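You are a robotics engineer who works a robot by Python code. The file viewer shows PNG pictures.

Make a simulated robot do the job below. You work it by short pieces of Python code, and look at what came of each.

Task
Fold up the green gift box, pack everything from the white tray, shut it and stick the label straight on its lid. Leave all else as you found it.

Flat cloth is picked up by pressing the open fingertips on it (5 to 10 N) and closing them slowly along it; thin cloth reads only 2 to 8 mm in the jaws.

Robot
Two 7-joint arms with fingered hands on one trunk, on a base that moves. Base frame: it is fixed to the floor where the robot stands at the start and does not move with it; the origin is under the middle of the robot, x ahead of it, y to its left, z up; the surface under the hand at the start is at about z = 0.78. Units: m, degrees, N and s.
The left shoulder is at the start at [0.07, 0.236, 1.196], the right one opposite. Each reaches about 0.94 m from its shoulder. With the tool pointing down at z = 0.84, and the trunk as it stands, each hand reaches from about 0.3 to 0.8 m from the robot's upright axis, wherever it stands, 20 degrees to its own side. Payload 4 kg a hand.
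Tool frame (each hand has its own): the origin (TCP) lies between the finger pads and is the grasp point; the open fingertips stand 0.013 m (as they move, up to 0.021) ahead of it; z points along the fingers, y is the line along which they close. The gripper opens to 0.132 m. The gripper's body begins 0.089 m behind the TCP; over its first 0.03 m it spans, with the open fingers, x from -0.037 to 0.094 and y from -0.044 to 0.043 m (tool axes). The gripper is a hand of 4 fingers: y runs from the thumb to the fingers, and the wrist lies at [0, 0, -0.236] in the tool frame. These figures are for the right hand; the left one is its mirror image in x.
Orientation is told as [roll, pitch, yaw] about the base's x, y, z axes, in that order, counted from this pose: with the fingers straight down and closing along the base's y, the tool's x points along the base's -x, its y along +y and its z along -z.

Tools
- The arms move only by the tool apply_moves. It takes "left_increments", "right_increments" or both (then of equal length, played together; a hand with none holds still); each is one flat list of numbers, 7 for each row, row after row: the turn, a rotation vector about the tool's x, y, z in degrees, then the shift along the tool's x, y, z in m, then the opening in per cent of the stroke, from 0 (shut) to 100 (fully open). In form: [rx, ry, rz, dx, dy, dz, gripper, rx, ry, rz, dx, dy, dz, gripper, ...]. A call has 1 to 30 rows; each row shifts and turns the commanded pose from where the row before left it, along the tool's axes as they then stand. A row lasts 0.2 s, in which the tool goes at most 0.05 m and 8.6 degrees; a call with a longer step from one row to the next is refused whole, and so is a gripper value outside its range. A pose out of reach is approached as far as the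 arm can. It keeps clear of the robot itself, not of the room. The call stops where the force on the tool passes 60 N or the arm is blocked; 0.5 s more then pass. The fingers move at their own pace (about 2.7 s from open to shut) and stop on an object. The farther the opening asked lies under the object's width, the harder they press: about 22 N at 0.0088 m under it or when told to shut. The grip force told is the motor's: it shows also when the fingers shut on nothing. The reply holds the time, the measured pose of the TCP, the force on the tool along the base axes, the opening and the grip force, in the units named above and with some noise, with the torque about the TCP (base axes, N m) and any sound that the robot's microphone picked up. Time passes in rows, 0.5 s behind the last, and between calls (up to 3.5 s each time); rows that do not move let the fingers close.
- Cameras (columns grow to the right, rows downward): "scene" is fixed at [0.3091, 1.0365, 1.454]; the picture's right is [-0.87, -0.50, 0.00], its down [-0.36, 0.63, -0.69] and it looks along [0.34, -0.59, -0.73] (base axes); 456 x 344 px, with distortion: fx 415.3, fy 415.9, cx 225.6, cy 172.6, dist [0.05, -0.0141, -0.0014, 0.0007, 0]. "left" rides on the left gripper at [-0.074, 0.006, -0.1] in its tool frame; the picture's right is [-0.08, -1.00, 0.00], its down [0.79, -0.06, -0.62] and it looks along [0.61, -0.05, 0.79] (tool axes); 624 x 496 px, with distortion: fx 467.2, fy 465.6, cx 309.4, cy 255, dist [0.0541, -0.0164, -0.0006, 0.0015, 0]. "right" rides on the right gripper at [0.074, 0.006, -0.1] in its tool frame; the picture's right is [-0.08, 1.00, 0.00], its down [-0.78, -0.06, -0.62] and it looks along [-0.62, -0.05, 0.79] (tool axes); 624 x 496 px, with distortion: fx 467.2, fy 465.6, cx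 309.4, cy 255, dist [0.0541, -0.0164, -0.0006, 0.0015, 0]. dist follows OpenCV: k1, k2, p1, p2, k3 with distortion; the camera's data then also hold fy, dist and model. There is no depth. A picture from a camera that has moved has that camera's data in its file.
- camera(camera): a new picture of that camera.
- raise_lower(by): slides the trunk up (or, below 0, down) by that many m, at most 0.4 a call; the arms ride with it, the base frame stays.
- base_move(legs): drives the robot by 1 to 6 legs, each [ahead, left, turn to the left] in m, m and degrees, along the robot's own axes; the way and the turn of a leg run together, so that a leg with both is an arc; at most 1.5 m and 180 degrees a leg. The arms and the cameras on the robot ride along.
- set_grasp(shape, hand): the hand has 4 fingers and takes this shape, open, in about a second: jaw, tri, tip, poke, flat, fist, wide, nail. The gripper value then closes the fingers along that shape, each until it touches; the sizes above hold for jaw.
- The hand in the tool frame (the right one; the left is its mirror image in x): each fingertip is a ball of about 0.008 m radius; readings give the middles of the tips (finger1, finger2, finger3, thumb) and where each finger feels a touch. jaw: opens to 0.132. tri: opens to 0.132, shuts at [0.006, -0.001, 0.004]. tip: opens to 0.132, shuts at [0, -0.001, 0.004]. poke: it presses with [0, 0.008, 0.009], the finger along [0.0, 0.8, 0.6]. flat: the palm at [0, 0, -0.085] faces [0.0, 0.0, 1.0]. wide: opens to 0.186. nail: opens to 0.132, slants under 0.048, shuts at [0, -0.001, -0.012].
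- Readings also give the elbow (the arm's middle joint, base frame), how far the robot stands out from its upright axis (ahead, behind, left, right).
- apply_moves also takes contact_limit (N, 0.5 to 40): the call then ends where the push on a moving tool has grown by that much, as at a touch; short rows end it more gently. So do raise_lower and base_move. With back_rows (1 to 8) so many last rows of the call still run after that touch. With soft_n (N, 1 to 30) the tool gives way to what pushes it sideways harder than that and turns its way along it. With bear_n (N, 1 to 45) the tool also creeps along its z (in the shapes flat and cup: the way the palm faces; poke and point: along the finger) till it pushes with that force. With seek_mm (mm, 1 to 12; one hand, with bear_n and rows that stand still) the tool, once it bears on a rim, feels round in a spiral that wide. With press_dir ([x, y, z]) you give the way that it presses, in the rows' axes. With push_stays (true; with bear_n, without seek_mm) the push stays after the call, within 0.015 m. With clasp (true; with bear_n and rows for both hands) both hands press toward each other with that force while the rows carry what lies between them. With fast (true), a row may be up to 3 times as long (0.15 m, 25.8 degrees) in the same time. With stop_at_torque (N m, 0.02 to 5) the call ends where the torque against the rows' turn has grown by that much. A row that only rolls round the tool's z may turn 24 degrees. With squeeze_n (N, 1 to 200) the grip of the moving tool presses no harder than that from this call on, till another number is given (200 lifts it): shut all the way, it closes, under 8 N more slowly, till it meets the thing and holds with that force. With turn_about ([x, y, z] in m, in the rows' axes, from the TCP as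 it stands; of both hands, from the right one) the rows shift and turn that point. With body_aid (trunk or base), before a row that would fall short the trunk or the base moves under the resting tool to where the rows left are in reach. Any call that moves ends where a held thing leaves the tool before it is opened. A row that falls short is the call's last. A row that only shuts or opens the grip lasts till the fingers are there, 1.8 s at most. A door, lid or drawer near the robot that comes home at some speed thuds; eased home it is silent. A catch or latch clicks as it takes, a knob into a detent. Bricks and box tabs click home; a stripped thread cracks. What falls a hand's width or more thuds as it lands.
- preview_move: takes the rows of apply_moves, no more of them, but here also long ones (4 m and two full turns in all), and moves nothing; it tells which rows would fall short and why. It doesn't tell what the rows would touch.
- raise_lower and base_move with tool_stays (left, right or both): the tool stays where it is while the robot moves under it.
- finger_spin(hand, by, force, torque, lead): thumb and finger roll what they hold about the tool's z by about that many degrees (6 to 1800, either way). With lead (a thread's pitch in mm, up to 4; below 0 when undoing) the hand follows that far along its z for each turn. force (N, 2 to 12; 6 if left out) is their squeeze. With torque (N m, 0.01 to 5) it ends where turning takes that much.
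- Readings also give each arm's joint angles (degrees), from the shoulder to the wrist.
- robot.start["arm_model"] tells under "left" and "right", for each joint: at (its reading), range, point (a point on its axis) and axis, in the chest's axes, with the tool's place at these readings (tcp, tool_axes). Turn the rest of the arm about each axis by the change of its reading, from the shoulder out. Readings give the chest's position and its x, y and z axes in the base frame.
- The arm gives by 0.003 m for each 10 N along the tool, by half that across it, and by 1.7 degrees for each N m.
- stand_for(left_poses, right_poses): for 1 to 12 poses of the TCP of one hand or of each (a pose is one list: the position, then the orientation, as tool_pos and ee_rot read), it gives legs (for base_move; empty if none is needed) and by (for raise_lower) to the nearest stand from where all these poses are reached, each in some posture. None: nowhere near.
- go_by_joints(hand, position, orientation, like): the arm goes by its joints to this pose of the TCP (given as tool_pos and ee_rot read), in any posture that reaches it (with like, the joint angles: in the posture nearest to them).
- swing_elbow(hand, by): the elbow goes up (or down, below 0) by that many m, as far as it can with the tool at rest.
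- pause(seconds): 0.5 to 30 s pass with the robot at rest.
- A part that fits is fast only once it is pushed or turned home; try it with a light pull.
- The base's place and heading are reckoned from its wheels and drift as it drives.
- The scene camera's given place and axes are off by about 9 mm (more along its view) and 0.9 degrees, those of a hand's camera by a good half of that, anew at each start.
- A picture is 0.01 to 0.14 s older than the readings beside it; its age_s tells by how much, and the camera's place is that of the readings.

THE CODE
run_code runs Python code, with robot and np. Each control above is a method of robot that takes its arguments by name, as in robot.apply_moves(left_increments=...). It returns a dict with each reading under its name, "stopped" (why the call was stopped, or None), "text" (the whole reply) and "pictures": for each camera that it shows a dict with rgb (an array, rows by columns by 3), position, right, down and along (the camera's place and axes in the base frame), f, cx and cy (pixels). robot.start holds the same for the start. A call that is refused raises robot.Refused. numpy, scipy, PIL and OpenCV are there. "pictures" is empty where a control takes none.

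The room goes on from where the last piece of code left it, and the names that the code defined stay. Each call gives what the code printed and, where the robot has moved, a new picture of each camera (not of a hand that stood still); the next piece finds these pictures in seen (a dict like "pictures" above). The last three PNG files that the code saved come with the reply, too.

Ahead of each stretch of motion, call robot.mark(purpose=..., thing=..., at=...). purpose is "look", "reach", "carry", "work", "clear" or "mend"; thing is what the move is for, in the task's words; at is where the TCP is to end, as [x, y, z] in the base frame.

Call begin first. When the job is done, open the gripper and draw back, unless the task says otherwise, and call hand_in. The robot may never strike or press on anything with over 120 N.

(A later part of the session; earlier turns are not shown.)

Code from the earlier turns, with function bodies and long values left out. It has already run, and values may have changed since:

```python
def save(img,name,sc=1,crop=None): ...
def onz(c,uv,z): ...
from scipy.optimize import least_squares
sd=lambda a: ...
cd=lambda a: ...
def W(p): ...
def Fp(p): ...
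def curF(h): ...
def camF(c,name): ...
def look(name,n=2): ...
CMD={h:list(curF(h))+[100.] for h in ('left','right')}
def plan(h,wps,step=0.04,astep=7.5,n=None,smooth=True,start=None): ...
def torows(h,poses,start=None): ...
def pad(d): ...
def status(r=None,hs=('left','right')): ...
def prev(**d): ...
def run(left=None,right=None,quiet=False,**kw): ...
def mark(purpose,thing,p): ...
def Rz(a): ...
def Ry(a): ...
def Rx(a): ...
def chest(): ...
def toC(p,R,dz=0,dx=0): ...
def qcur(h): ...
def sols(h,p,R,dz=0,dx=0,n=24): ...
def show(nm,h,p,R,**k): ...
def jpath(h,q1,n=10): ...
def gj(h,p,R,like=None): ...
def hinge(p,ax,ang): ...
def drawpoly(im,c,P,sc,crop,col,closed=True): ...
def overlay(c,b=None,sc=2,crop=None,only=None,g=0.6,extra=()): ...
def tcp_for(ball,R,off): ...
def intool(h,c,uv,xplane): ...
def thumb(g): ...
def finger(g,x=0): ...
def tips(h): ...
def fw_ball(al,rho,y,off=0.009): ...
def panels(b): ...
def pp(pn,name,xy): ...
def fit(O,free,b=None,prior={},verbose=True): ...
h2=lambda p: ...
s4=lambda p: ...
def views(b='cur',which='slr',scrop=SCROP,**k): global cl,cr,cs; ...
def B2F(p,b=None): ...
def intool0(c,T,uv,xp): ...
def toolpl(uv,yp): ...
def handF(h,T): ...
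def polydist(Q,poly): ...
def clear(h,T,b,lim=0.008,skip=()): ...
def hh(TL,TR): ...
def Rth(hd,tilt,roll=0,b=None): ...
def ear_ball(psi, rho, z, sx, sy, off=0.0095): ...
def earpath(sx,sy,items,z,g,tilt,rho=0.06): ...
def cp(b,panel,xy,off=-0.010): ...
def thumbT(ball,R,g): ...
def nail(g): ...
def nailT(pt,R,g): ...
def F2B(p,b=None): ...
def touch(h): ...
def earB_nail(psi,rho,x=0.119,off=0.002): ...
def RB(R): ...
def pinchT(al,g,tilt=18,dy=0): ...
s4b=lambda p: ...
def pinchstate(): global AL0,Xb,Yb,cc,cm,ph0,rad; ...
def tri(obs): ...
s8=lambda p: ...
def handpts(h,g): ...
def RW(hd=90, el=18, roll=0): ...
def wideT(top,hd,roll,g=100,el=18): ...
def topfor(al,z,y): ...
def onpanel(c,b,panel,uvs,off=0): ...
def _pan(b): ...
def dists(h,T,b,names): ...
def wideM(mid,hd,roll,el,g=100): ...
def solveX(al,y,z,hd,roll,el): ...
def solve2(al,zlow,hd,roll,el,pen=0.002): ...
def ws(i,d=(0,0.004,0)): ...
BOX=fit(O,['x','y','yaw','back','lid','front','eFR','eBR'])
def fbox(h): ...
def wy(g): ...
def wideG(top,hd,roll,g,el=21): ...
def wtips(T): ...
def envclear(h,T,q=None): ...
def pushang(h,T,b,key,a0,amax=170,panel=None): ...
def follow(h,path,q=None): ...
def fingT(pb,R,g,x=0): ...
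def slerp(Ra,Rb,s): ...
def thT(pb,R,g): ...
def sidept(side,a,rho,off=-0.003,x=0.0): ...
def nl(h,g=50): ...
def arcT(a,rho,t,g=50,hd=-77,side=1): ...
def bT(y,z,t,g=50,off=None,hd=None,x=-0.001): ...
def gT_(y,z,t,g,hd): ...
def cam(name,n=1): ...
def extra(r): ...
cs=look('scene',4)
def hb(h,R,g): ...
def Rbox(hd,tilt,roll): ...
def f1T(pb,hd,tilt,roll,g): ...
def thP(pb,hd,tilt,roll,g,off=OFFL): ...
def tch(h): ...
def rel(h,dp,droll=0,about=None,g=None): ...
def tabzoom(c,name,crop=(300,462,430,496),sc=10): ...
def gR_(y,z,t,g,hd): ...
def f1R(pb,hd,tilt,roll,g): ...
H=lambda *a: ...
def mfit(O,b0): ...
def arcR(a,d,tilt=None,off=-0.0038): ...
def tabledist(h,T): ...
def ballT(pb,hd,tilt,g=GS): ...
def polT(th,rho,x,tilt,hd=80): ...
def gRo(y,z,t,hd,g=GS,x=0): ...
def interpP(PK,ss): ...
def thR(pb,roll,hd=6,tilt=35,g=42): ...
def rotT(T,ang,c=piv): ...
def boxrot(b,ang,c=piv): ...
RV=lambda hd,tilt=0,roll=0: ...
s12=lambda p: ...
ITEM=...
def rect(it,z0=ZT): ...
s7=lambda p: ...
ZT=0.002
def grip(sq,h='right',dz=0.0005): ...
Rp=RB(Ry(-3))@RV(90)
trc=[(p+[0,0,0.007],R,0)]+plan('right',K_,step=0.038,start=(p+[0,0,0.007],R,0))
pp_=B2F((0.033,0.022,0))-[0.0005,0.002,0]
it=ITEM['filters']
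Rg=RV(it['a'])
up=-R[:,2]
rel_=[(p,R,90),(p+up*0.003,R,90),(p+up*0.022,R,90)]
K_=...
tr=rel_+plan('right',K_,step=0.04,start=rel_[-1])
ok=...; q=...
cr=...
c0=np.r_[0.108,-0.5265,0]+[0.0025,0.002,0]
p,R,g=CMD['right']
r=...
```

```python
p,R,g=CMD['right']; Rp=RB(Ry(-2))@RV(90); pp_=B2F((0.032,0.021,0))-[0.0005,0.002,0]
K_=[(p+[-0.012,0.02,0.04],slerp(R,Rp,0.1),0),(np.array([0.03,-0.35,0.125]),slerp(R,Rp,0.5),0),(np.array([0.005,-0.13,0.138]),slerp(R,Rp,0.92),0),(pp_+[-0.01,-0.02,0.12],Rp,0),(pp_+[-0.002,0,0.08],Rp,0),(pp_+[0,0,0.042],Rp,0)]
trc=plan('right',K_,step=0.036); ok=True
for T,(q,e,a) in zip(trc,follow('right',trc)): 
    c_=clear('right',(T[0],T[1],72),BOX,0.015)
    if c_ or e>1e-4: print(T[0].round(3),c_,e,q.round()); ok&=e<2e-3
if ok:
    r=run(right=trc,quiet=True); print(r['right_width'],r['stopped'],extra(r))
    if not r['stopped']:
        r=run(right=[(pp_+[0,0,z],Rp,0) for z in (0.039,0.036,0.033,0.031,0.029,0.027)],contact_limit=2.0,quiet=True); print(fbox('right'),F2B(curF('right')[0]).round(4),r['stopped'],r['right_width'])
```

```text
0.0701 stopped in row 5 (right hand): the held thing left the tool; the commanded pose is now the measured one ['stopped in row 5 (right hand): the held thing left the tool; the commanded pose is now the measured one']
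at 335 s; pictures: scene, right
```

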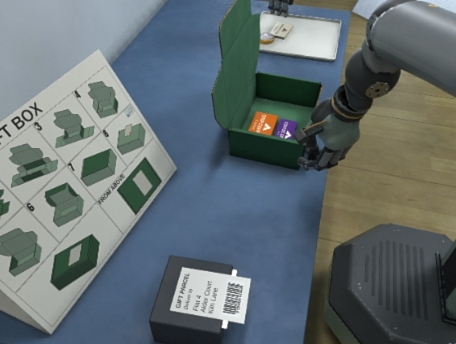

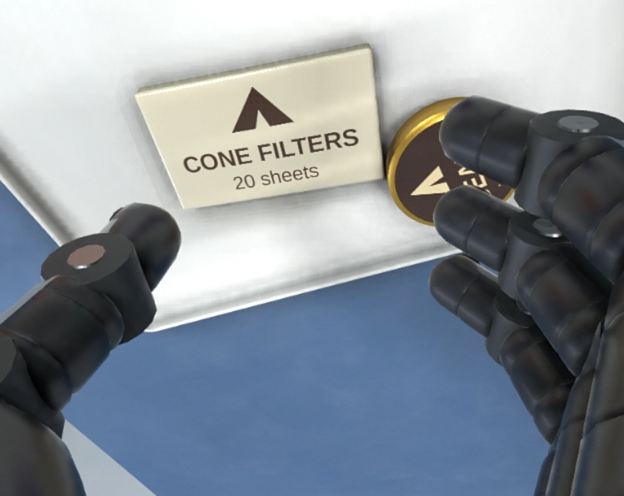

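```python
cr=look('right',3); status(None,('right',))
P=onz(cr,H((270,190),(742,96),(766,358),(366,418)),0.0095); d=P[1]+P[2]-P[0]-P[3]
print(P.round(4),P.mean(0).round(4),np.linalg.norm(P[0]-P[1]).round(4),np.linalg.norm(P[0]-P[3]).round(4),np.degrees(np.arctan2(d[1],d[0])))
ITEM['filters'].update(c=tuple(P.mean(0)[:2]),a=float(np.degrees(np.arctan2(d[1],d[0]))))
ITEM['tin']['c']=(0.116,-0.423)
def circ(it,z): return np.array([[it['c'][0]+0.0275*cd(t),it['c'][1]+0.0275*sd(t),z] for t in range(0,360,15)])
save(overlay(cr,None,2,g=1.0,extra=[rect(ITEM['filters'],0.0015),circ(ITEM['tin'],0.018)]),'r.png')
print('rim',onz(cr,H((310,665),(860,515),(0,375)),0.011).round(4))
```

```text
right p [ 0.0764 -0.4668  0.098 ] err [0. 0. 0.] 0.0deg F [-1.   0.5  0.4] w 0.0701 gf 0.1 q [107, 50, -120, 69, -77, 16, 33]
t 334.5 stopped stopped in row 5 (right hand): the held thing left the tool; the commanded pose is now the measured one ["right joints allow a turn about the tool's z of: [140.0, -210.0]", 'stopped in row 5 (right hand): the held thing left the tool; the commanded pose is now the measured one']
[[ 0.0468 -0.5328  0.0095]
 [ 0.061  -0.4394  0.0095]
 [ 0.1163 -0.4485  0.0095]
 [ 0.1007 -0.5417  0.0095]] [ 0.0812 -0.4906  0.0095] 0.0945 0.0547 80.93039218068988
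rim [[ 0.1704 -0.5987  0.011 ]
 [ 0.1669 -0.4372  0.011 ]
 [ 0.0631 -0.613   0.011 ]]
at 337 s; pictures: r.png
```

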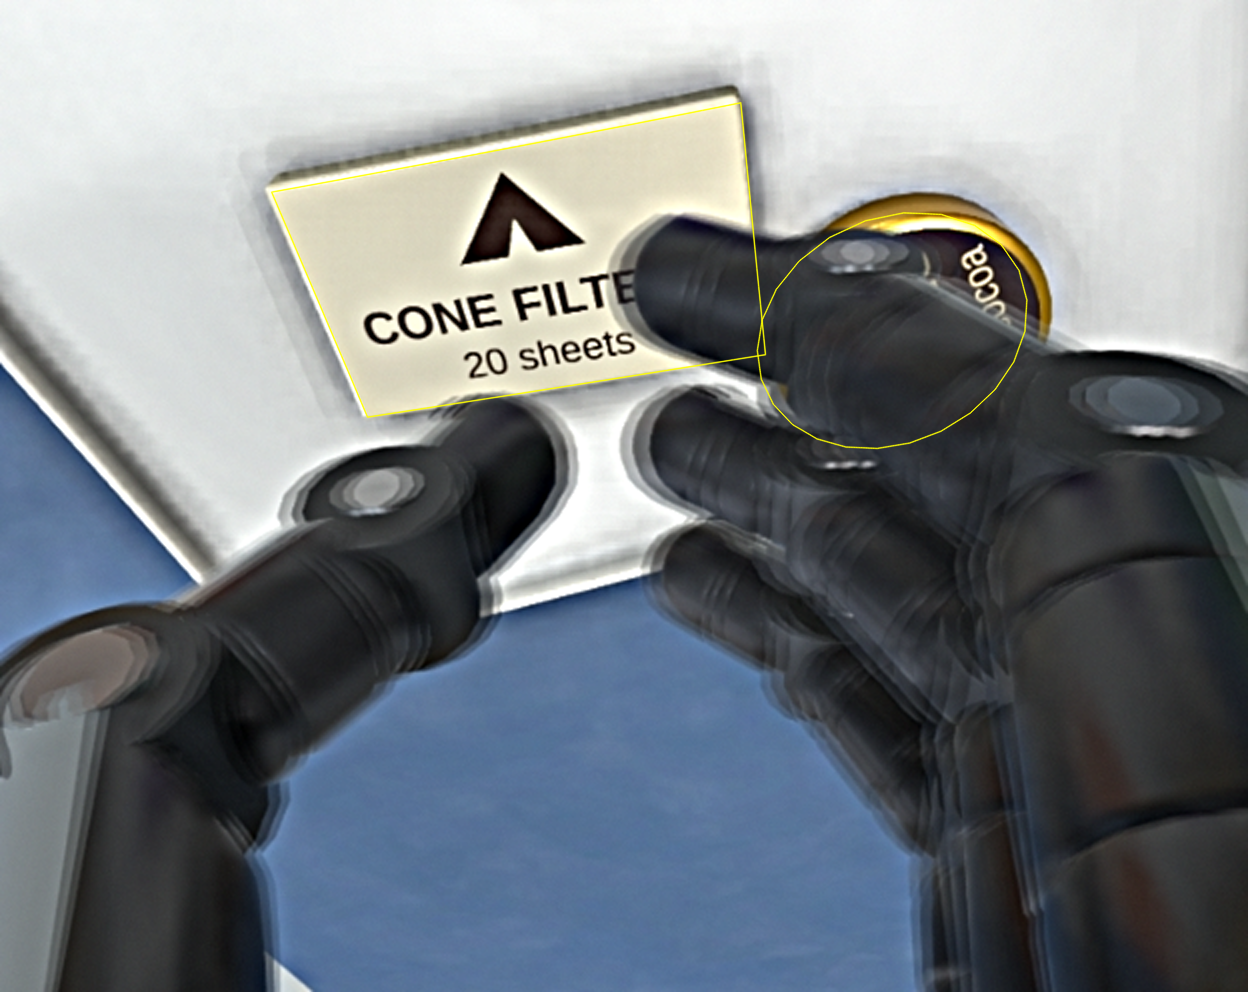

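```python
it=ITEM['filters']; c0=np.r_[it['c'],0]+[0.001,0.001,0]; Rg=RV(90+it['a'],0.8)
CMD['right'][2]=0
tr=plan('right',[(c0+[0,0.003,0.06],slerp(CMD['right'][1],Rg,0.8),52),(c0+[0,0,0.04],Rg,52),(c0+[0,0,0.027],Rg,52)],step=0.025,astep=8.3)
print([round(e,4) for q,e,a in follow('right',tr)][-1])
mark('mend','filter pack on the white tray',c0+[0,0,0.015])
r=run(right=tr,quiet=True); status(r,('right',))
r=run(right=[(c0+[0,0,z],Rg,52) for z in (0.023,0.020,0.018,0.016,0.014,0.012)],contact_limit=3.0,quiet=True); print(fbox('right'),curF('right')[0].round(4),r.get('right_touch'),tips('right').round(4))
cr=look('right',1); save(overlay(cr,None,2,g=1.0,extra=[rect(ITEM['filters'],0.0015)]),'r.png')
```

```text
0.0
right p [ 0.0819 -0.489   0.027 ] err [-0.0003  0.0006 -0.    ] 0.3deg F [ 0.1 -0.  -0.4] w 0.0681 gf 0.0 q [100, 45, -129, 60, -67, 22, -65]
t 340.1 stopped None ["right joints allow a turn about the tool's z of: [250.0, -110.0]"]
[ 0.4 -0.9  0.3] [ 0.0815 -0.4894  0.0168] None [[ 0.037  -0.5045  0.0127]
 [ 0.04   -0.4829  0.0115]
 [ 0.0434 -0.4604  0.0116]
 [ 0.1247 -0.4964  0.0121]]
at 342 s; pictures: scene, right, r.png
```

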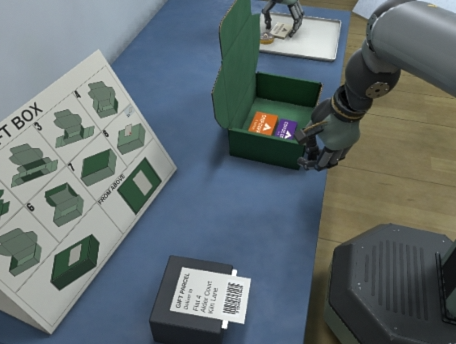

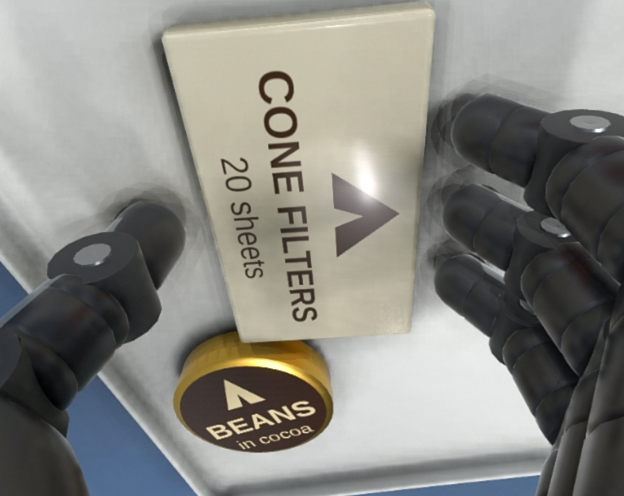

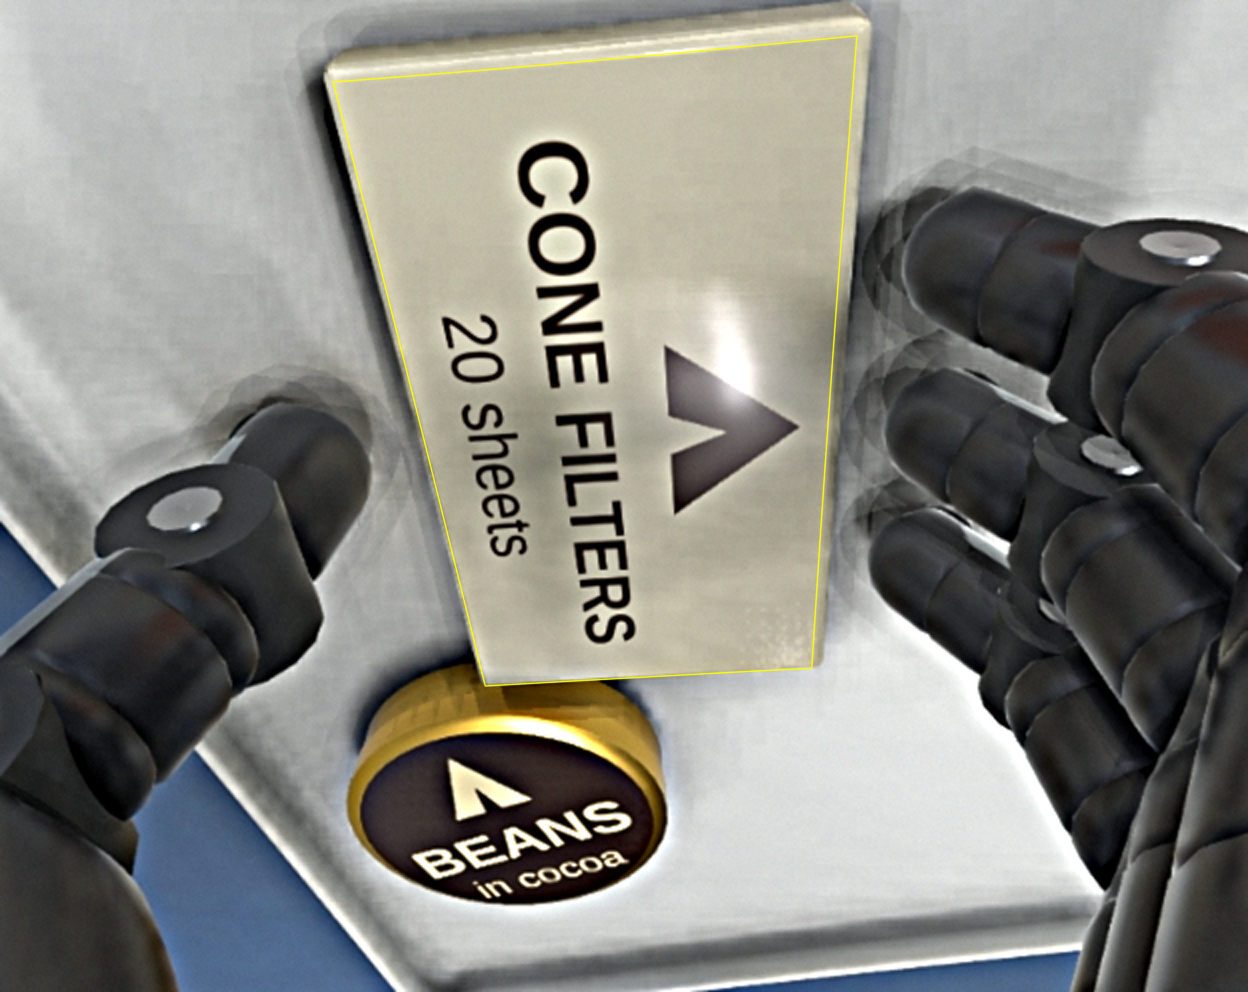

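```python
cTin=cr
p,R,g=CMD['right']
Rp=Rth(180,0); pp_=B2F((0.017,0.022,0))-[0.001,0.001,0]
def carry_f(p,R):
    pre=[(p+[0,0,dz],R,0) for dz in (0.004,0.011,0.021)]
    K_=[(p+[-0.006,0.01,0.055],slerp(R,Rp,0.1),0),(np.array([0.02,-0.34,0.122]),slerp(R,Rp,0.5),0),(np.array([-0.005,-0.14,0.135]),slerp(R,Rp,0.92),0),(pp_+[-0.01,-0.02,0.118],Rp,0),(pp_+[-0.003,0,0.08],Rp,0),(pp_+[0,0,0.042],Rp,0)]
    return pre+plan('right',K_,step=0.036,start=pre[-1])
trc=carry_f(p,R); ok=True
for T,(q,e,a) in zip(trc,follow('right',trc)): 
    c_=clear('right',(T[0],T[1],46),BOX,0.012)
    if c_ or e>1e-4: print(T[0].round(3),c_,e,q.round()); ok&=e<2e-3
r=run(right=[(p,R,0)]*6,squeeze_n=5,bear_n=4,quiet=True)
print('grip w',r['right_width'],'gf',r['right_grasp_force'],'F',fbox('right'),r.get('right_touch'),r['stopped'],tips('right').round(4))
if ok and 0.045<r['right_width']<0.058 and r['right_grasp_force']>3:
    p,R,g=CMD['right']; trc=carry_f(p,R)
    mark('carry','filter pack',pp_+[0,0,0.03])
    r=run(right=trc[:3],quiet=True); print(r['right_width'],r['right_grasp_force'],r.get('right_touch'),r['stopped'])
    t=r.get('right_touch')
    if not r['stopped'] and t and all(v is None or v[2]<0.0075 for v in t) and t[3] is not None:
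        r=run(right=trc[3:],quiet=True); print(r['right_width'],r['stopped'],r.get('right_touch'))
        if not r['stopped']:
            r=run(right=[(pp_+[0,0,z],Rp,0) for z in (0.038,0.035,0.032,0.030,0.028,0.026)],contact_limit=2.0,quiet=True); print(fbox('right'),F2B(curF('right')[0]).round(4),r['stopped'],r['right_width'])
```

```text
[ 0.082 -0.489  0.021] ['table:f1tip 10'] 1.2412670766236366e-16 [  98.   45. -125.   58.  -68.   21.  -67.]
[0.017 0.044 0.042] ['back:thmid 11i', 'lid:thprox 9i'] 1.3877787807814457e-16 [ 101.   -3. -118.   78.  -65.   17.   -7.]
grip w 0.0519 gf 4.5 F [ 1.  -0.5  3.6] [[0.0226, 0.0279, 0.0056], [-0.0001, 0.0277, 0.0091], [-0.0243, 0.0262, 0.0059], [-0.0004, -0.0325, 0.0074]] None [[ 0.0453 -0.5072  0.0119]
 [ 0.0484 -0.484   0.0116]
 [ 0.0536 -0.4603  0.0115]
 [ 0.1182 -0.4948  0.0121]]
0.0519 4.8 [[0.023, 0.025, 0.0057], [-0.0002, 0.0258, 0.0058], [-0.0228, 0.0259, 0.0061], [0.0006, -0.0299, 0.0044]] None
0.0513 None [[0.0229, 0.0258, 0.0068], [0.0004, 0.026, 0.006], [-0.0233, 0.0262, 0.0067], [-0.0002, -0.0305, 0.0061]]
[-0.1  0.   0.4] [0.0171 0.0212 0.0322] stopped in row 4 (right hand): the force on the tool changed by as much as was asked; the commanded pose now lies on the row's line, as far along as the tool got 0.0513
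at 354 s; pictures: scene, right
```

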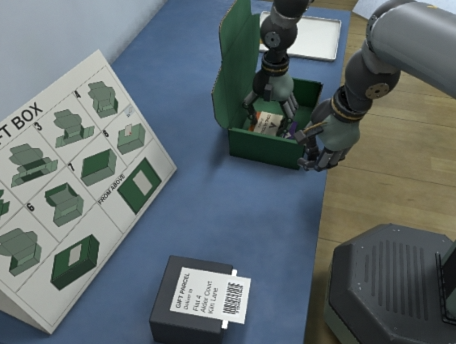

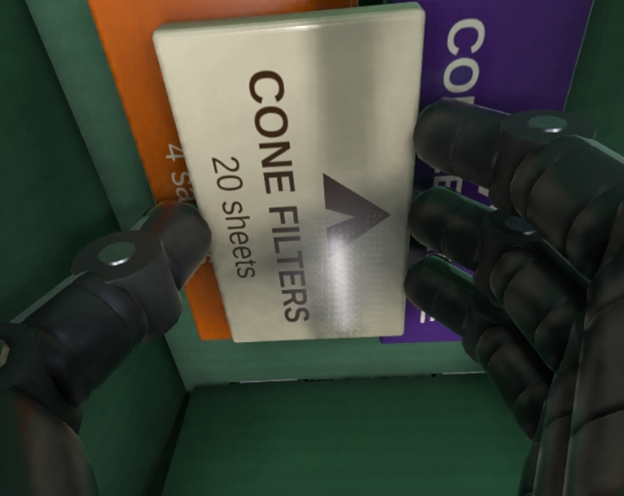

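```python
P=onz(cTin,H((348,803),(668,815),(525,905),(490,716),(385,745),(620,748),(400,872),(625,880)),0.019)
s=least_squares(lambda x:np.hypot(P[:,0]-x[0],P[:,1]-x[1])-x[2],[0.115,-0.42,0.027]); print(s.x.round(4),s.fun.round(4))
ITEM['tin']['c']=tuple(s.x[:2])
p,R,g=CMD['right']; c0=np.r_[s.x[:2],0]+[0.0015,0.001,0]; Rg=RV(125)
up=-R[:,2]
rel_=[(p+up*0.0005,R,49),(p+up*0.004,R,49),(p+up*0.024,R,49)]
K_=[(p+up*0.06+[-0.005,0,0],R,49),(p+up*0.092+[-0.015,-0.025,0],slerp(R,Rg,0.05),49),(np.array([-0.005,-0.13,0.135]),slerp(R,Rg,0.3),55),(np.array([0.03,-0.29,0.12]),slerp(R,Rg,0.75),55),(c0+[-0.012,0.015,0.08],Rg,55),(c0+[0,0,0.055],Rg,55)]
tr=rel_+plan('right',K_,step=0.04,start=rel_[-1]); ok=True
for T,(q,e,a) in zip(tr,follow('right',tr)):
    c_=clear('right',T,BOX,0.012)
    if c_ or e>1e-4: print(T[0].round(3),c_,e); ok&=e<2e-3
print(q.round())
if ok:
    mark('clear','filter pack',tr[4][0]); r=run(right=tr[:5],quiet=True)
    mark('reach','round tin on the white tray',c0+[0,0,0.018]); r=run(right=tr[5:],quiet=True); status(r,('right',))
    cr=look('right',2); save(overlay(cr,None,2,g=1.0,extra=[circ(ITEM['tin'],0.019)]),'r.png'); views(BOX,'s')
```

```text
[ 0.1174 -0.4247  0.0274] [ 0.0003 -0.0001  0.0002 -0.      0.0002 -0.0003 -0.0006  0.0002]
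[0.019 0.044 0.033] ['back:thprox 6i', 'lid:thprox 6i'] 1.8875832159447664e-16
[0.019 0.044 0.036] ['back:thprox 7i', 'lid:thprox 7i'] 2.9504581591051765e-16
[0.019 0.044 0.056] ['lid:thprox 9i'] 2.237726045655905e-16
[ 100.   38. -124.   56.  -71.   21.  -15.]
right p [ 0.1199 -0.4248  0.0526] err [ 0.001  -0.0012 -0.0024] 0.2deg F [-0.2 -0.3 -0.7] w 0.0722 gf 0.0 q [102, 38, -129, 59, -67, 24, -12]
t 361.2 stopped None ["right joints allow a turn about the tool's z of: [190.0, -170.0]"]
at 363 s; pictures: scene, right, r.png, s.png
```

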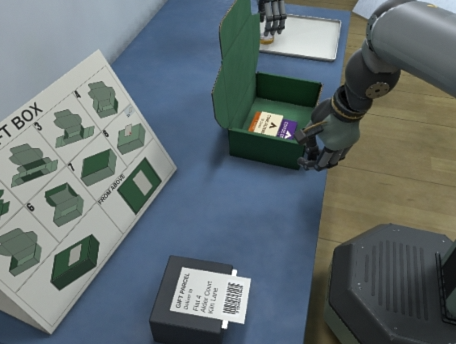

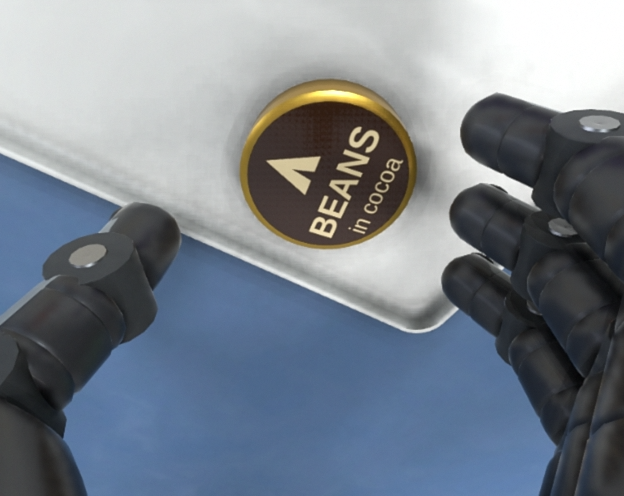

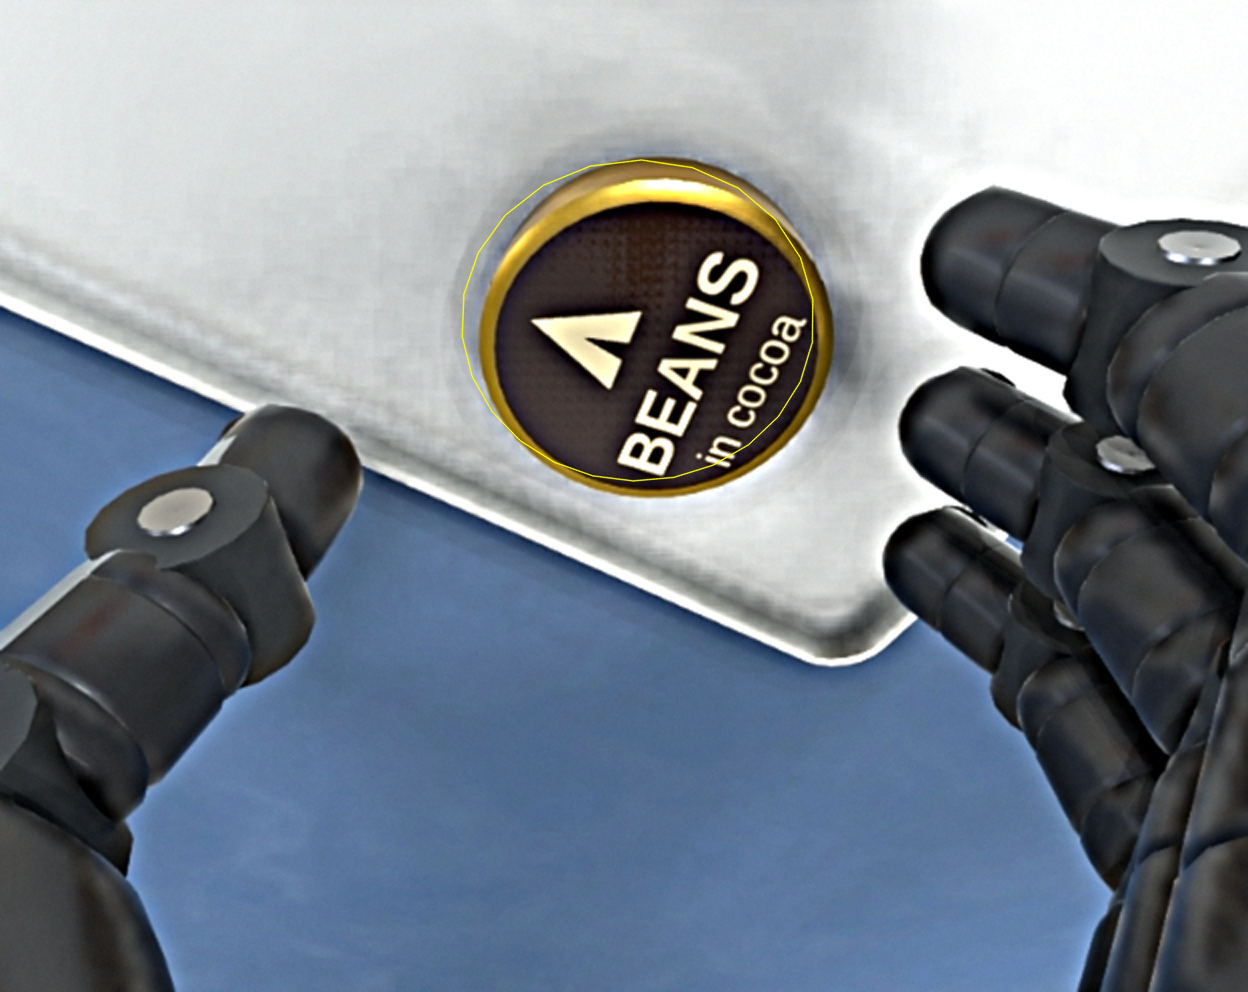

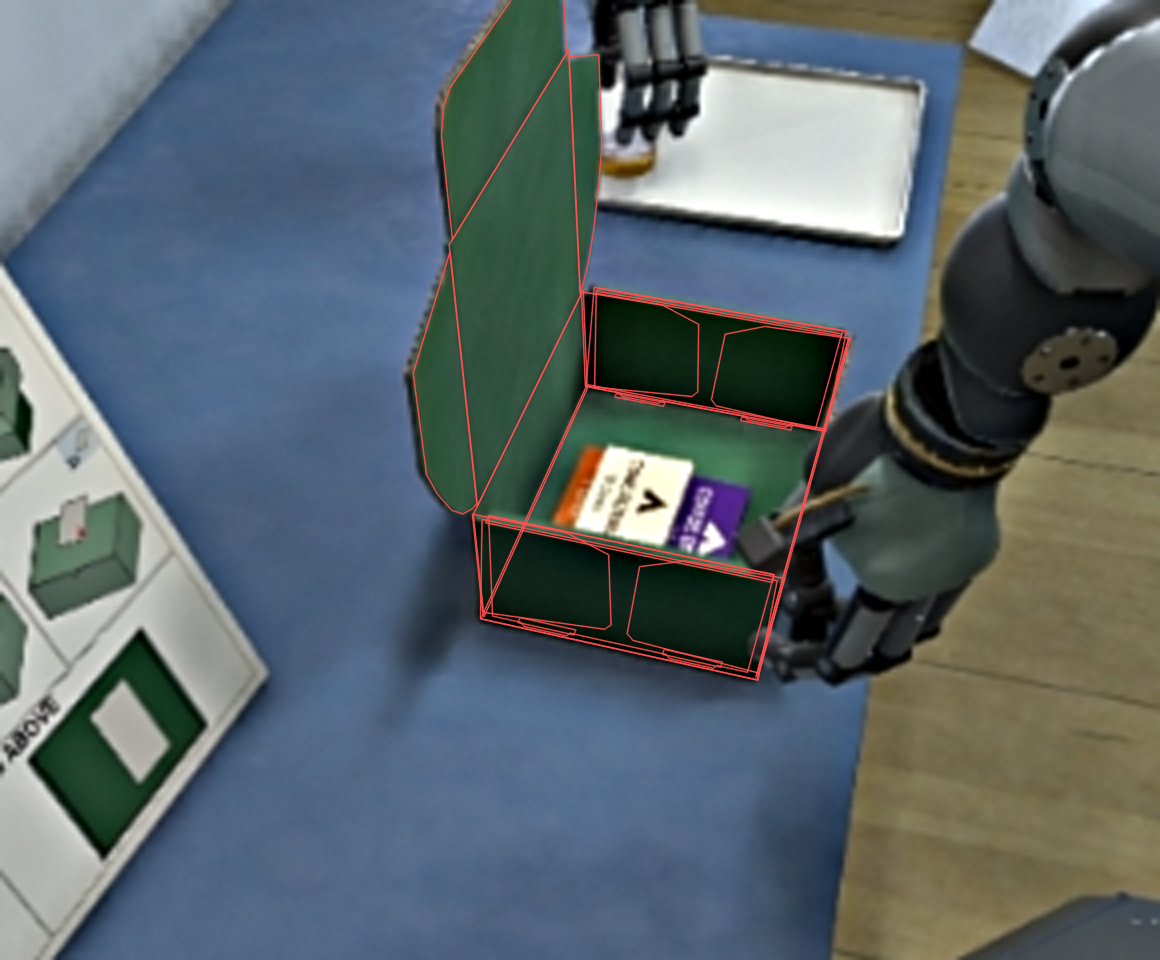

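```python
P=onz(cr,H((479,340),(833,335),(650,497),(650,177),(540,462),(775,445)),0.019)
s=least_squares(lambda x:np.hypot(P[:,0]-x[0],P[:,1]-x[1])-x[2],[0.115,-0.42,0.027]); print(s.x.round(4),s.fun.round(4))
c0=np.r_[s.x[:2],0]+[-0.001,0.0012,0]
r=run(right=[(c0+[0,0,z],Rg,53) for z in (0.04,0.028)],quiet=True)
r=run(right=[(c0+[0,0,z],Rg,53) for z in (0.025,0.022,0.020,0.019)],contact_limit=2.0,quiet=True); print(fbox('right'),curF('right')[0].round(4),r.get('right_touch'),tips('right').round(4))
r=grip(8,dz=0)
p,R,g=CMD['right']; Rp=Rth(180,0); pp_=B2F((0.004,-0.072,0))-[0.001,0.001,0]
pre=[(p+[0,0,dz],R,0) for dz in (0.005,0.015)]
K_=[(p+[-0.008,0.008,0.055],slerp(R,Rp,0.1),0),(np.array([0.03,-0.29,0.122]),slerp(R,Rp,0.55),0),(np.array([0.0,-0.15,0.135]),slerp(R,Rp,0.92),0),(pp_+[-0.003,-0.012,0.118],Rp,0),(pp_+[0,0,0.08],Rp,0),(pp_+[0,0,0.028],Rp,0)]
trc=pre+plan('right',K_,step=0.036,start=pre[-1]); ok=True
for T,(q,e,a) in zip(trc,follow('right',trc)): 
    c_=clear('right',(T[0],T[1],46),BOX,0.012)
    if c_ or e>1e-4: print(T[0].round(3),c_,e,q.round()); ok&=e<2e-3
if ok and 0.04<r['right_width']<0.058 and r['right_grasp_force']>3:
    mark('carry','round tin',pp_+[0,0,0.017])
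    r=run(right=trc,quiet=True); print(r['right_width'],r['stopped'],r.get('right_touch'),fbox('right'))
    if not r['stopped']:
        r=run(right=[(pp_+[0,0,z],Rp,0) for z in (0.024,0.021,0.018,0.016,0.014,0.012)],contact_limit=2.0,quiet=True); print(fbox('right'),F2B(curF('right')[0]).round(4),r['stopped'],r['right_width'])
```

```text
[ 0.1186 -0.421   0.0279] [-0.0004  0.0004  0.0003  0.0001  0.0003 -0.0008]
[-0.  -0.2  0.2] [ 0.1185 -0.42    0.0159] None [[ 0.0754 -0.3977  0.0106]
 [ 0.0944 -0.3846  0.0097]
 [ 0.1115 -0.3717  0.0095]
 [ 0.1446 -0.4571  0.0114]]
grip w 0.0468 gf 8.1 F [-0.   0.2  0.2] [[0.019, 0.0177, 0.0075], [0.0002, 0.027, 0.0071], [-0.0197, 0.0213, 0.0063], [0.0007, -0.0285, 0.0051]] None
0.045 None [[0.0185, 0.0177, 0.0073], [0.0001, 0.0265, 0.0067], [-0.0197, 0.0212, 0.008], [0.0, -0.0288, 0.0054]] [ 0.7  0.9 -0.8]
[0.7 0.9 1.3] [ 0.0041 -0.0742  0.0169] stopped in row 5 (right hand): the force on the tool changed by as much as was asked; the commanded pose now lies on the row's line, as far along as the tool got 0.0452
at 375 s; pictures: scene, right
```

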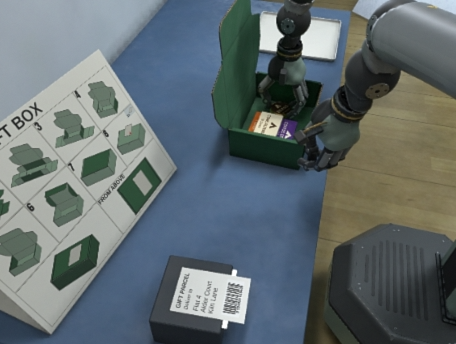

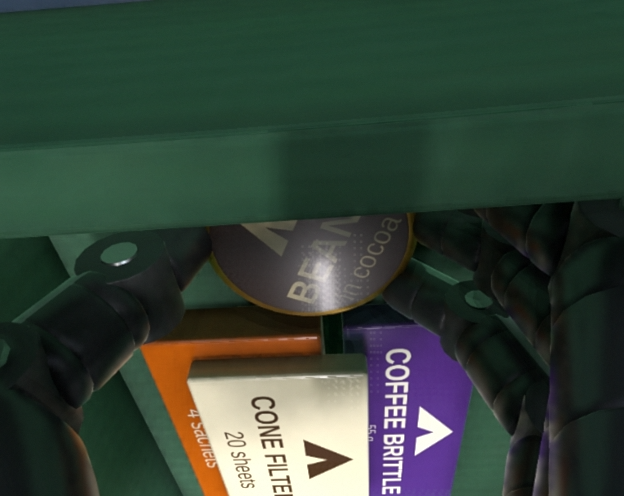

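```python
for g in (10,45,70):
    P,N=handpts('right',g)
    for nm in dict.fromkeys(N):
        i=[k for k,n in enumerate(N) if n==nm]
        if nm.startswith(('f2','th')) or g==45: print(g,nm,P[i[0]].round(3),P[i[-1]].round(3),len(i))
```

```text
10 f2tip [0.    0.014 0.005 0.008] [0.    0.017 0.002 0.008] 2
10 f2dist [ 0.     0.019 -0.001  0.008] [ 0.     0.025 -0.01   0.009] 4
10 f2mid [ 0.     0.028 -0.013  0.01 ] [ 0.     0.039 -0.038  0.011] 6
10 f2prox [ 0.     0.041 -0.042  0.012] [ 0.     0.032 -0.082  0.012] 6
10 thtip [ 0.    -0.016  0.004  0.008] [ 0.    -0.018  0.001  0.008] 2
10 thdist [ 0.    -0.02  -0.002  0.008] [ 0.    -0.025 -0.012  0.009] 4
10 thmid [ 0.    -0.026 -0.015  0.01 ] [ 0.    -0.042 -0.037  0.011] 6
10 thprox [ 0.    -0.045 -0.041  0.012] [ 0.    -0.034 -0.082  0.012] 6
45 f1tip [0.023 0.037 0.005 0.008] [0.023 0.039 0.002 0.008] 2
45 f1dist [ 0.023  0.041 -0.002  0.008] [ 0.023  0.048 -0.012  0.009] 4
45 f1mid [ 0.023  0.05  -0.015  0.01 ] [ 0.023  0.054 -0.042  0.011] 6
45 f1prox [ 0.023  0.055 -0.047  0.012] [ 0.023  0.034 -0.083  0.012] 6
45 f2tip [0.    0.037 0.005 0.008] [0.    0.039 0.002 0.008] 2
45 f2dist [ 0.     0.041 -0.002  0.008] [ 0.     0.048 -0.012  0.009] 4
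45 f2mid [ 0.     0.05  -0.015  0.01 ] [ 0.     0.054 -0.042  0.011] 6
45 f2prox [ 0.     0.055 -0.047  0.012] [ 0.     0.034 -0.083  0.012] 6
45 f3tip [-0.023  0.037  0.005  0.008] [-0.023  0.039  0.002  0.008] 2
45 f3dist [-0.023  0.041 -0.002  0.008] [-0.023  0.048 -0.012  0.009] 4
45 f3mid [-0.023  0.05  -0.015  0.01 ] [-0.023  0.054 -0.042  0.011] 6
45 f3prox [-0.023  0.055 -0.047  0.012] [-0.023  0.034 -0.083  0.012] 6
45 thtip [ 0.    -0.039  0.004  0.008] [ 0.    -0.04   0.     0.008] 2
45 thdist [ 0.    -0.041 -0.004  0.008] [ 0.    -0.044 -0.015  0.009] 4
45 thmid [ 0.    -0.045 -0.019  0.01 ] [ 0.    -0.053 -0.042  0.011] 6
45 thprox [ 0.    -0.055 -0.046  0.012] [ 0.    -0.036 -0.083  0.012] 6
45 palm [-0.022 -0.026 -0.103  0.018] [ 0.022  0.026 -0.12   0.018] 18
45 wrist [ 0.     0.    -0.14   0.035] [ 0.     0.    -0.236  0.048] 6
45 cam [ 0.081  0.006 -0.117  0.019] [ 0.06   0.006 -0.14   0.006] 3
45 sidebox [-0.042  0.    -0.113  0.014] [-0.042  0.    -0.133  0.014] 2
70 f2tip [0.    0.054 0.005 0.008] [0.    0.055 0.001 0.008] 2
70 f2dist [ 0.     0.057 -0.002  0.008] [ 0.     0.061 -0.013  0.009] 4
70 f2mid [ 0.     0.062 -0.016  0.01 ] [ 0.     0.06  -0.043  0.011] 6
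70 f2prox [ 0.     0.06  -0.048  0.012] [ 0.     0.035 -0.083  0.012] 6
70 thtip [ 0.    -0.056  0.004  0.008] [ 0.    -0.056  0.     0.008] 2
70 thdist [ 0.    -0.056 -0.003  0.008] [ 0.    -0.057 -0.015  0.009] 4
70 thmid [ 0.    -0.057 -0.018  0.01 ] [ 0.    -0.059 -0.043  0.011] 6
70 thprox [ 0.    -0.059 -0.048  0.012] [ 0.    -0.037 -0.083  0.012] 6
at 375 s; pictures: none, as the robot has not moved
```

```python
from scipy.optimize import brentq
def sub_d(h,T,b,names,pref):
    X,r,N=handF(h,T); m=np.array([n.startswith(pref) for n in N]); X=X[m]; r=r[m]; N=np.array(N)[m]; pn=panels(b); best=(1,None,None,None)
    for n in names:
        Pn=pn[n]; Tn=pn['T'+n]; Q=(X-Tn[:3,3])@Tn[:3,:3]; poly=((Pn-Tn[:3,3])@Tn[:3,:3])[:,:2]
        d=np.hypot(polydist(Q[:,:2],poly),Q[:,2]+0.001)-r-0.001; i=d.argmin()
        if d[i]<best[0]: best=(d[i],n,N[i],Q[i])
    return best
YT=-0.005
def tuckpt(th,v,off=0.0,y=0,b=None):
    T=panels(dict(b or BOX,tuck=th))['Ttuck']; return (T@np.array([0.322+v,y,-off,1]))[:3]
def hookT(th,tilt,g=43,ze=-0.022,bias=0.0):
    R=RB(Rbox(0,tilt,0)); P,N=handpts('right',g); m=[i for i,n in enumerate(N) if n.startswith('th')]
    ys=np.interp(-ze,-P[m,2],P[m,1]+P[m,3]*1.04)
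    return (tuckpt(th,0.0694,0.002,YT)-R@np.array([0,ys,ze])-[0,0,bias],R,g)
def lid_gap(T):
    Tn=panels(BOX)['Tlid']; q=(T[0]+T[1]@finger(T[2])-Tn[:3,3])@Tn[:3,:3]; return q[2]-0.0095,q[0]-0.1595
for th in (0,10,20,30,40,50,60):
    t=brentq(lambda t:lid_gap(hookT(th,t))[0],30,130); T=hookT(th,t)
    print(th,round(t,1),F2B(T[0]).round(3),'u',round(lid_gap(T)[1],3),[ (round(d[0]*1000),d[1],d[2]) for d in (sub_d('right',T,dict(BOX,tuck=th),['tuck'],'th'),sub_d('right',T,dict(BOX,tuck=th),['tuck','lid'],'f'),sub_d('right',T,dict(BOX,tuck=th),['tuck','lid'],('palm','cam','side')))])
```

```text
0 54.2 [ 0.115 -0.005  0.265] u 0.157 [(0, 'tuck', np.str_('thmid')), (1, 'lid', np.str_('f2tip')), (62, 'tuck', np.str_('palm'))]
10 63.3 [ 0.109 -0.005  0.265] u 0.155 [(0, 'tuck', np.str_('thmid')), (1, 'lid', np.str_('f1tip')), (62, 'tuck', np.str_('palm'))]
20 72.2 [ 0.104 -0.005  0.265] u 0.153 [(0, 'tuck', np.str_('thmid')), (1, 'lid', np.str_('f1tip')), (62, 'tuck', np.str_('palm'))]
30 80.8 [ 0.098 -0.005  0.263] u 0.151 [(0, 'tuck', np.str_('thmid')), (1, 'lid', np.str_('f3tip')), (62, 'tuck', np.str_('palm'))]
40 88.9 [ 0.092 -0.005  0.26 ] u 0.148 [(0, 'tuck', np.str_('thmid')), (2, 'lid', np.str_('f1tip')), (62, 'tuck', np.str_('palm'))]
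50 96.5 [ 0.087 -0.005  0.256] u 0.145 [(0, 'tuck', np.str_('thmid')), (2, 'lid', np.str_('f1tip')), (62, 'tuck', np.str_('palm'))]
60 103.1 [ 0.083 -0.005  0.25 ] u 0.14 [(0, 'tuck', np.str_('thmid')), (2, 'lid', np.str_('f1tip')), (62, 'tuck', np.str_('palm'))]
at 375 s; pictures: none, as the robot has not moved
```

```python
def tilt_of(th): return brentq(lambda t:lid_gap(hookT(th,t))[0],30,130)
def pushT(th,tilt,v,g=43,bias=0.0):
    R=RB(Rbox(0,tilt,0)); b_=dict(BOX,tuck=th)
    f=lambda o:(tuckpt(th,v,o,YT)-R@thumb(g),R,g)
    o=brentq(lambda o:sub_d('right',f(o),b_,['tuck'],'th')[0],0.009,0.04) if sub_d('right',f(0.009),b_,['tuck'],'th')[0]<0 else 0.009
    T=f(o); return (T[0]-[0,0,bias],R,g)
p,R,g=CMD['right']; T0=hookT(0,tilt_of(0)); zt=T0[1][:,2]; yt=T0[1][:,1]
rel_=[(p+[0,0,0.0005],R,50),(p+[0,0,0.003],R,50),(p+[0,0,0.022],R,50)]
K_=[(p+[0,0,0.06],R,50),(p+[0.0,0.008,0.10],slerp(R,T0[1],0.12),50),(T0[0]-zt*0.10-[0,0.025,0.135],slerp(R,T0[1],0.5),70),(T0[0]-zt*0.075-[0,0.005,0.045],slerp(R,T0[1],0.9),70),(T0[0]-zt*0.04-[0,0,0.003],T0[1],70)]
K_[2]=(B2F((0.01,-0.04,0.175)),slerp(R,T0[1],0.45),70); K_[3]=(B2F((0.04,-0.015,0.255)),slerp(R,T0[1],0.85),70); K_[4]=(T0[0]-zt*0.042,T0[1],70)
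trU=rel_+plan('right',K_,step=0.035,start=rel_[-1])
trH=[(T0[0]-zt*d,T0[1],gg) for d,gg in ((0.024,70),(0.01,70),(0.002,63),(0,56),(0,49),(0,43))]
trF=[hookT(th,tilt_of(th),bias=bi) for th,bi in ((3,0.002),(8,0.003),(15,0.0035),(23,0.0035),(31,0.0035),(39,0.003),(47,0.003),(55,0.0025))]
trG=[pushT(th,t,v,bias=0.001) for th,t,v in ((66,101,0.046),(78,100,0.049),(90,98,0.052),(102,96,0.054),(113,94,0.055),(122,92,0.055))]
ths=[0]*(len(trU)+len(trH))+[3,8,15,23,31,39,47,55,66,78,90,102,113,122]
for th,T,(q,e,a) in zip(ths,trU+trH+trF+trG,follow('right',trU+trH+trF+trG)):
    print(th,F2B(T[0]).round(3),T[2],clear('right',T,dict(BOX,tuck=th),0.008),hh(CMD['left'],T),q.round().astype(int).tolist(),'%.4f'%e)
```

```text
0 [ 0.004 -0.074  0.017] 50 ['base:f3tip 4i', 'table:f3tip 6'] thprox-sidebox 211 [99, 13, -117, 91, -65, 8, -10] 0.0000
0 [ 0.004 -0.074  0.02 ] 50 ['base:f3tip 7i'] thprox-sidebox 211 [99, 13, -116, 91, -66, 8, -10] 0.0000
0 [ 0.004 -0.074  0.039] 50 [] thprox-sidebox 211 [101, 14, -115, 93, -67, 9, -9] 0.0000
0 [ 0.004 -0.074  0.071] 50 [] thprox-sidebox 211 [104, 14, -114, 94, -69, 12, -9] 0.0000
0 [ 0.004 -0.07   0.103] 50 [] thprox-sidebox 210 [108, 15, -112, 99, -70, 11, -5] 0.0000
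0 [ 0.004 -0.062  0.13 ] 70 [] thprox-f3prox 204 [112, 15, -112, 104, -70, 7, 0] 0.0000
0 [ 0.006 -0.051  0.151] 70 [] thprox-f3prox 193 [115, 13, -111, 108, -70, 2, 6] 0.0000
0 [ 0.01  -0.041  0.172] 70 [] thprox-f3mid 184 [119, 11, -111, 112, -70, -3, 11] 0.0000
0 [ 0.015 -0.032  0.197] 70 [] thprox-f3mid 179 [122, 9, -111, 114, -71, -7, 16] 0.0000
0 [ 0.024 -0.024  0.223] 70 [] thprox-f3mid 176 [126, 6, -112, 116, -72, -10, 20] 0.0000
0 [ 0.036 -0.017  0.248] 70 [] palm-f3prox 177 [129, 4, -113, 116, -72, -14, 23] 0.0000
0 [ 0.054 -0.011  0.27 ] 70 [] wrist-wrist 178 [131, 2, -114, 115, -73, -17, 24] 0.0000
0 [ 0.081 -0.005  0.289] 70 [] wrist-wrist 177 [132, 1, -116, 111, -72, -20, 22] 0.0000
0 [ 0.096 -0.005  0.279] 70 [] wrist-wrist 177 [130, 1, -117, 109, -70, -22, 19] 0.0000
0 [ 0.107 -0.005  0.27 ] 70 [] wrist-wrist 178 [128, 1, -118, 107, -70, -23, 17] 0.0000
0 [ 0.113 -0.005  0.266] 63 [] wrist-wrist 178 [126, 1, -117, 106, -70, -24, 16] 0.0000
0 [ 0.115 -0.005  0.265] 56 ['lid:f2tip 6i', 'tuck:thmid 6o'] wrist-wrist 179 [125, 1, -117, 105, -70, -25, 15] 0.0000
0 [ 0.115 -0.005  0.265] 49 ['lid:f2tip 3i', 'tuck:thmid 3o'] wrist-wrist 179 [125, 2, -117, 105, -70, -25, 15] 0.0000
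0 [ 0.115 -0.005  0.265] 43 ['lid:f2tip 1i', 'tuck:thmid -0o'] wrist-wrist 179 [125, 2, -116, 105, -71, -25, 15] 0.0000
3 [ 0.113 -0.005  0.263] 43 ['lid:f1tip 1i', 'tuck:thmid -1o'] wrist-wrist 174 [124, 1, -117, 107, -72, -29, 18] 0.0000
8 [ 0.111 -0.005  0.262] 43 ['lid:f2tip 1i', 'tuck:thmid -2o'] wrist-wrist 168 [124, -2, -119, 108, -74, -34, 24] 0.0000
15 [ 0.107 -0.005  0.261] 43 ['lid:f3tip 1i', 'tuck:thmid -3o'] wrist-wrist 162 [124, -6, -122, 110, -79, -39, 33] 0.0000
23 [ 0.102 -0.005  0.261] 43 ['lid:f1tip 1i', 'tuck:thmid -3o'] palm-wrist 152 [128, -17, -130, 111, -80, -41, 48] 0.0000
31 [ 0.097 -0.005  0.259] 43 ['lid:f1tip 1i', 'tuck:thmid -3o'] palm-wrist 142 [127, -23, -136, 111, -84, -43, 61] 0.0110
39 [ 0.093 -0.005  0.257] 43 ['lid:f1tip 1i', 'tuck:thmid -3o'] palm-wrist 136 [125, -23, -142, 109, -84, -43, 74] 0.0572
47 [ 0.089 -0.005  0.254] 43 ['lid:f1tip 1i', 'tuck:thmid -3o'] palm-wrist 132 [120, -23, -147, 106, -84, -42, 87] 0.1041
55 [ 0.085 -0.005  0.25 ] 43 ['lid:f1tip 1i', 'tuck:thmid -3o'] palm-wrist 132 [114, -23, -147, 101, -84, -40, 96] 0.1246
66 [ 0.084 -0.005  0.241] 43 ['lid:f1tip 0i', 'tuck:thmid -1o'] palm-wrist 133 [110, -23, -147, 97, -84, -40, 98] 0.1306
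78 [ 0.07  -0.005  0.228] 43 ['tuck:thmid -1o'] thprox-sidebox 131 [109, -23, -147, 99, -84, -37, 101] 0.1452
90 [ 0.06  -0.005  0.213] 43 ['tuck:thdist -1o'] thprox-sidebox 128 [108, -23, -147, 100, -84, -35, 102] 0.1505
102 [ 0.054 -0.005  0.201] 43 ['tuck:thtip -1o'] thprox-sidebox 126 [107, -23, -147, 101, -84, -35, 102] 0.1489
113 [ 0.052 -0.005  0.19 ] 43 ['tuck:thtip -1o'] thprox-sidebox 125 [107, -23, -147, 102, -84, -36, 100] 0.1426
122 [ 0.053 -0.005  0.182] 43 ['tuck:thtip -1o'] thprox-sidebox 125 [107, -23, -147, 102, -84, -38, 98] 0.1333
at 375 s; pictures: none, as the robot has not moved
```

```python
CH=chest(); print(CH[0].round(3))
for nm,T in (('start',T0),('30',trF[4]),('55',trF[-1]),('122',trG[-1])): show(nm,'right',T[0],T[1])
```

```text
[-0.516  0.003  0.403]
start right
   m 12 [124, 3, -115, 105, -72, -26, 14] elbow [-0.15 -0.22  0.59]
   m 12 [49, 6, -48, 110, -5, -103, -126] elbow [-0.18 -0.25  0.19]
   m 10 [43, -2, -34, 109, -39, -105, -107] elbow [-0.2  -0.2   0.17]
30 right
   m 17 [84, 21, -101, 117, -5, -98, -74] elbow [-0.12 -0.33  0.36]
   m 15 [95, 15, -120, 116, 35, -100, -96] elbow [-0.11 -0.3   0.42]
   m 14 [71, 19, -81, 115, -46, -101, -52] elbow [-0.13 -0.32  0.3 ]
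   m  7 [15, -16, -48, 113, 68, -33, 139] elbow [-0.34 -0.11  0.09]
55 right
   m 11 [3, -12, -44, 111, 45, -7, 153] elbow [-0.41 -0.14  0.07]
   m  4 [94, 9, -121, 112, -24, -111, -37] elbow [-0.1  -0.26  0.41]
122 right
   m 12 [-5, -11, -46, 112, 47, -8, 153] elbow [-0.46 -0.14  0.07]
   m  4 [90, 7, -126, 114, -12, -111, -43] elbow [-0.1  -0.25  0.39]
at 375 s; pictures: none, as the robot has not moved
```

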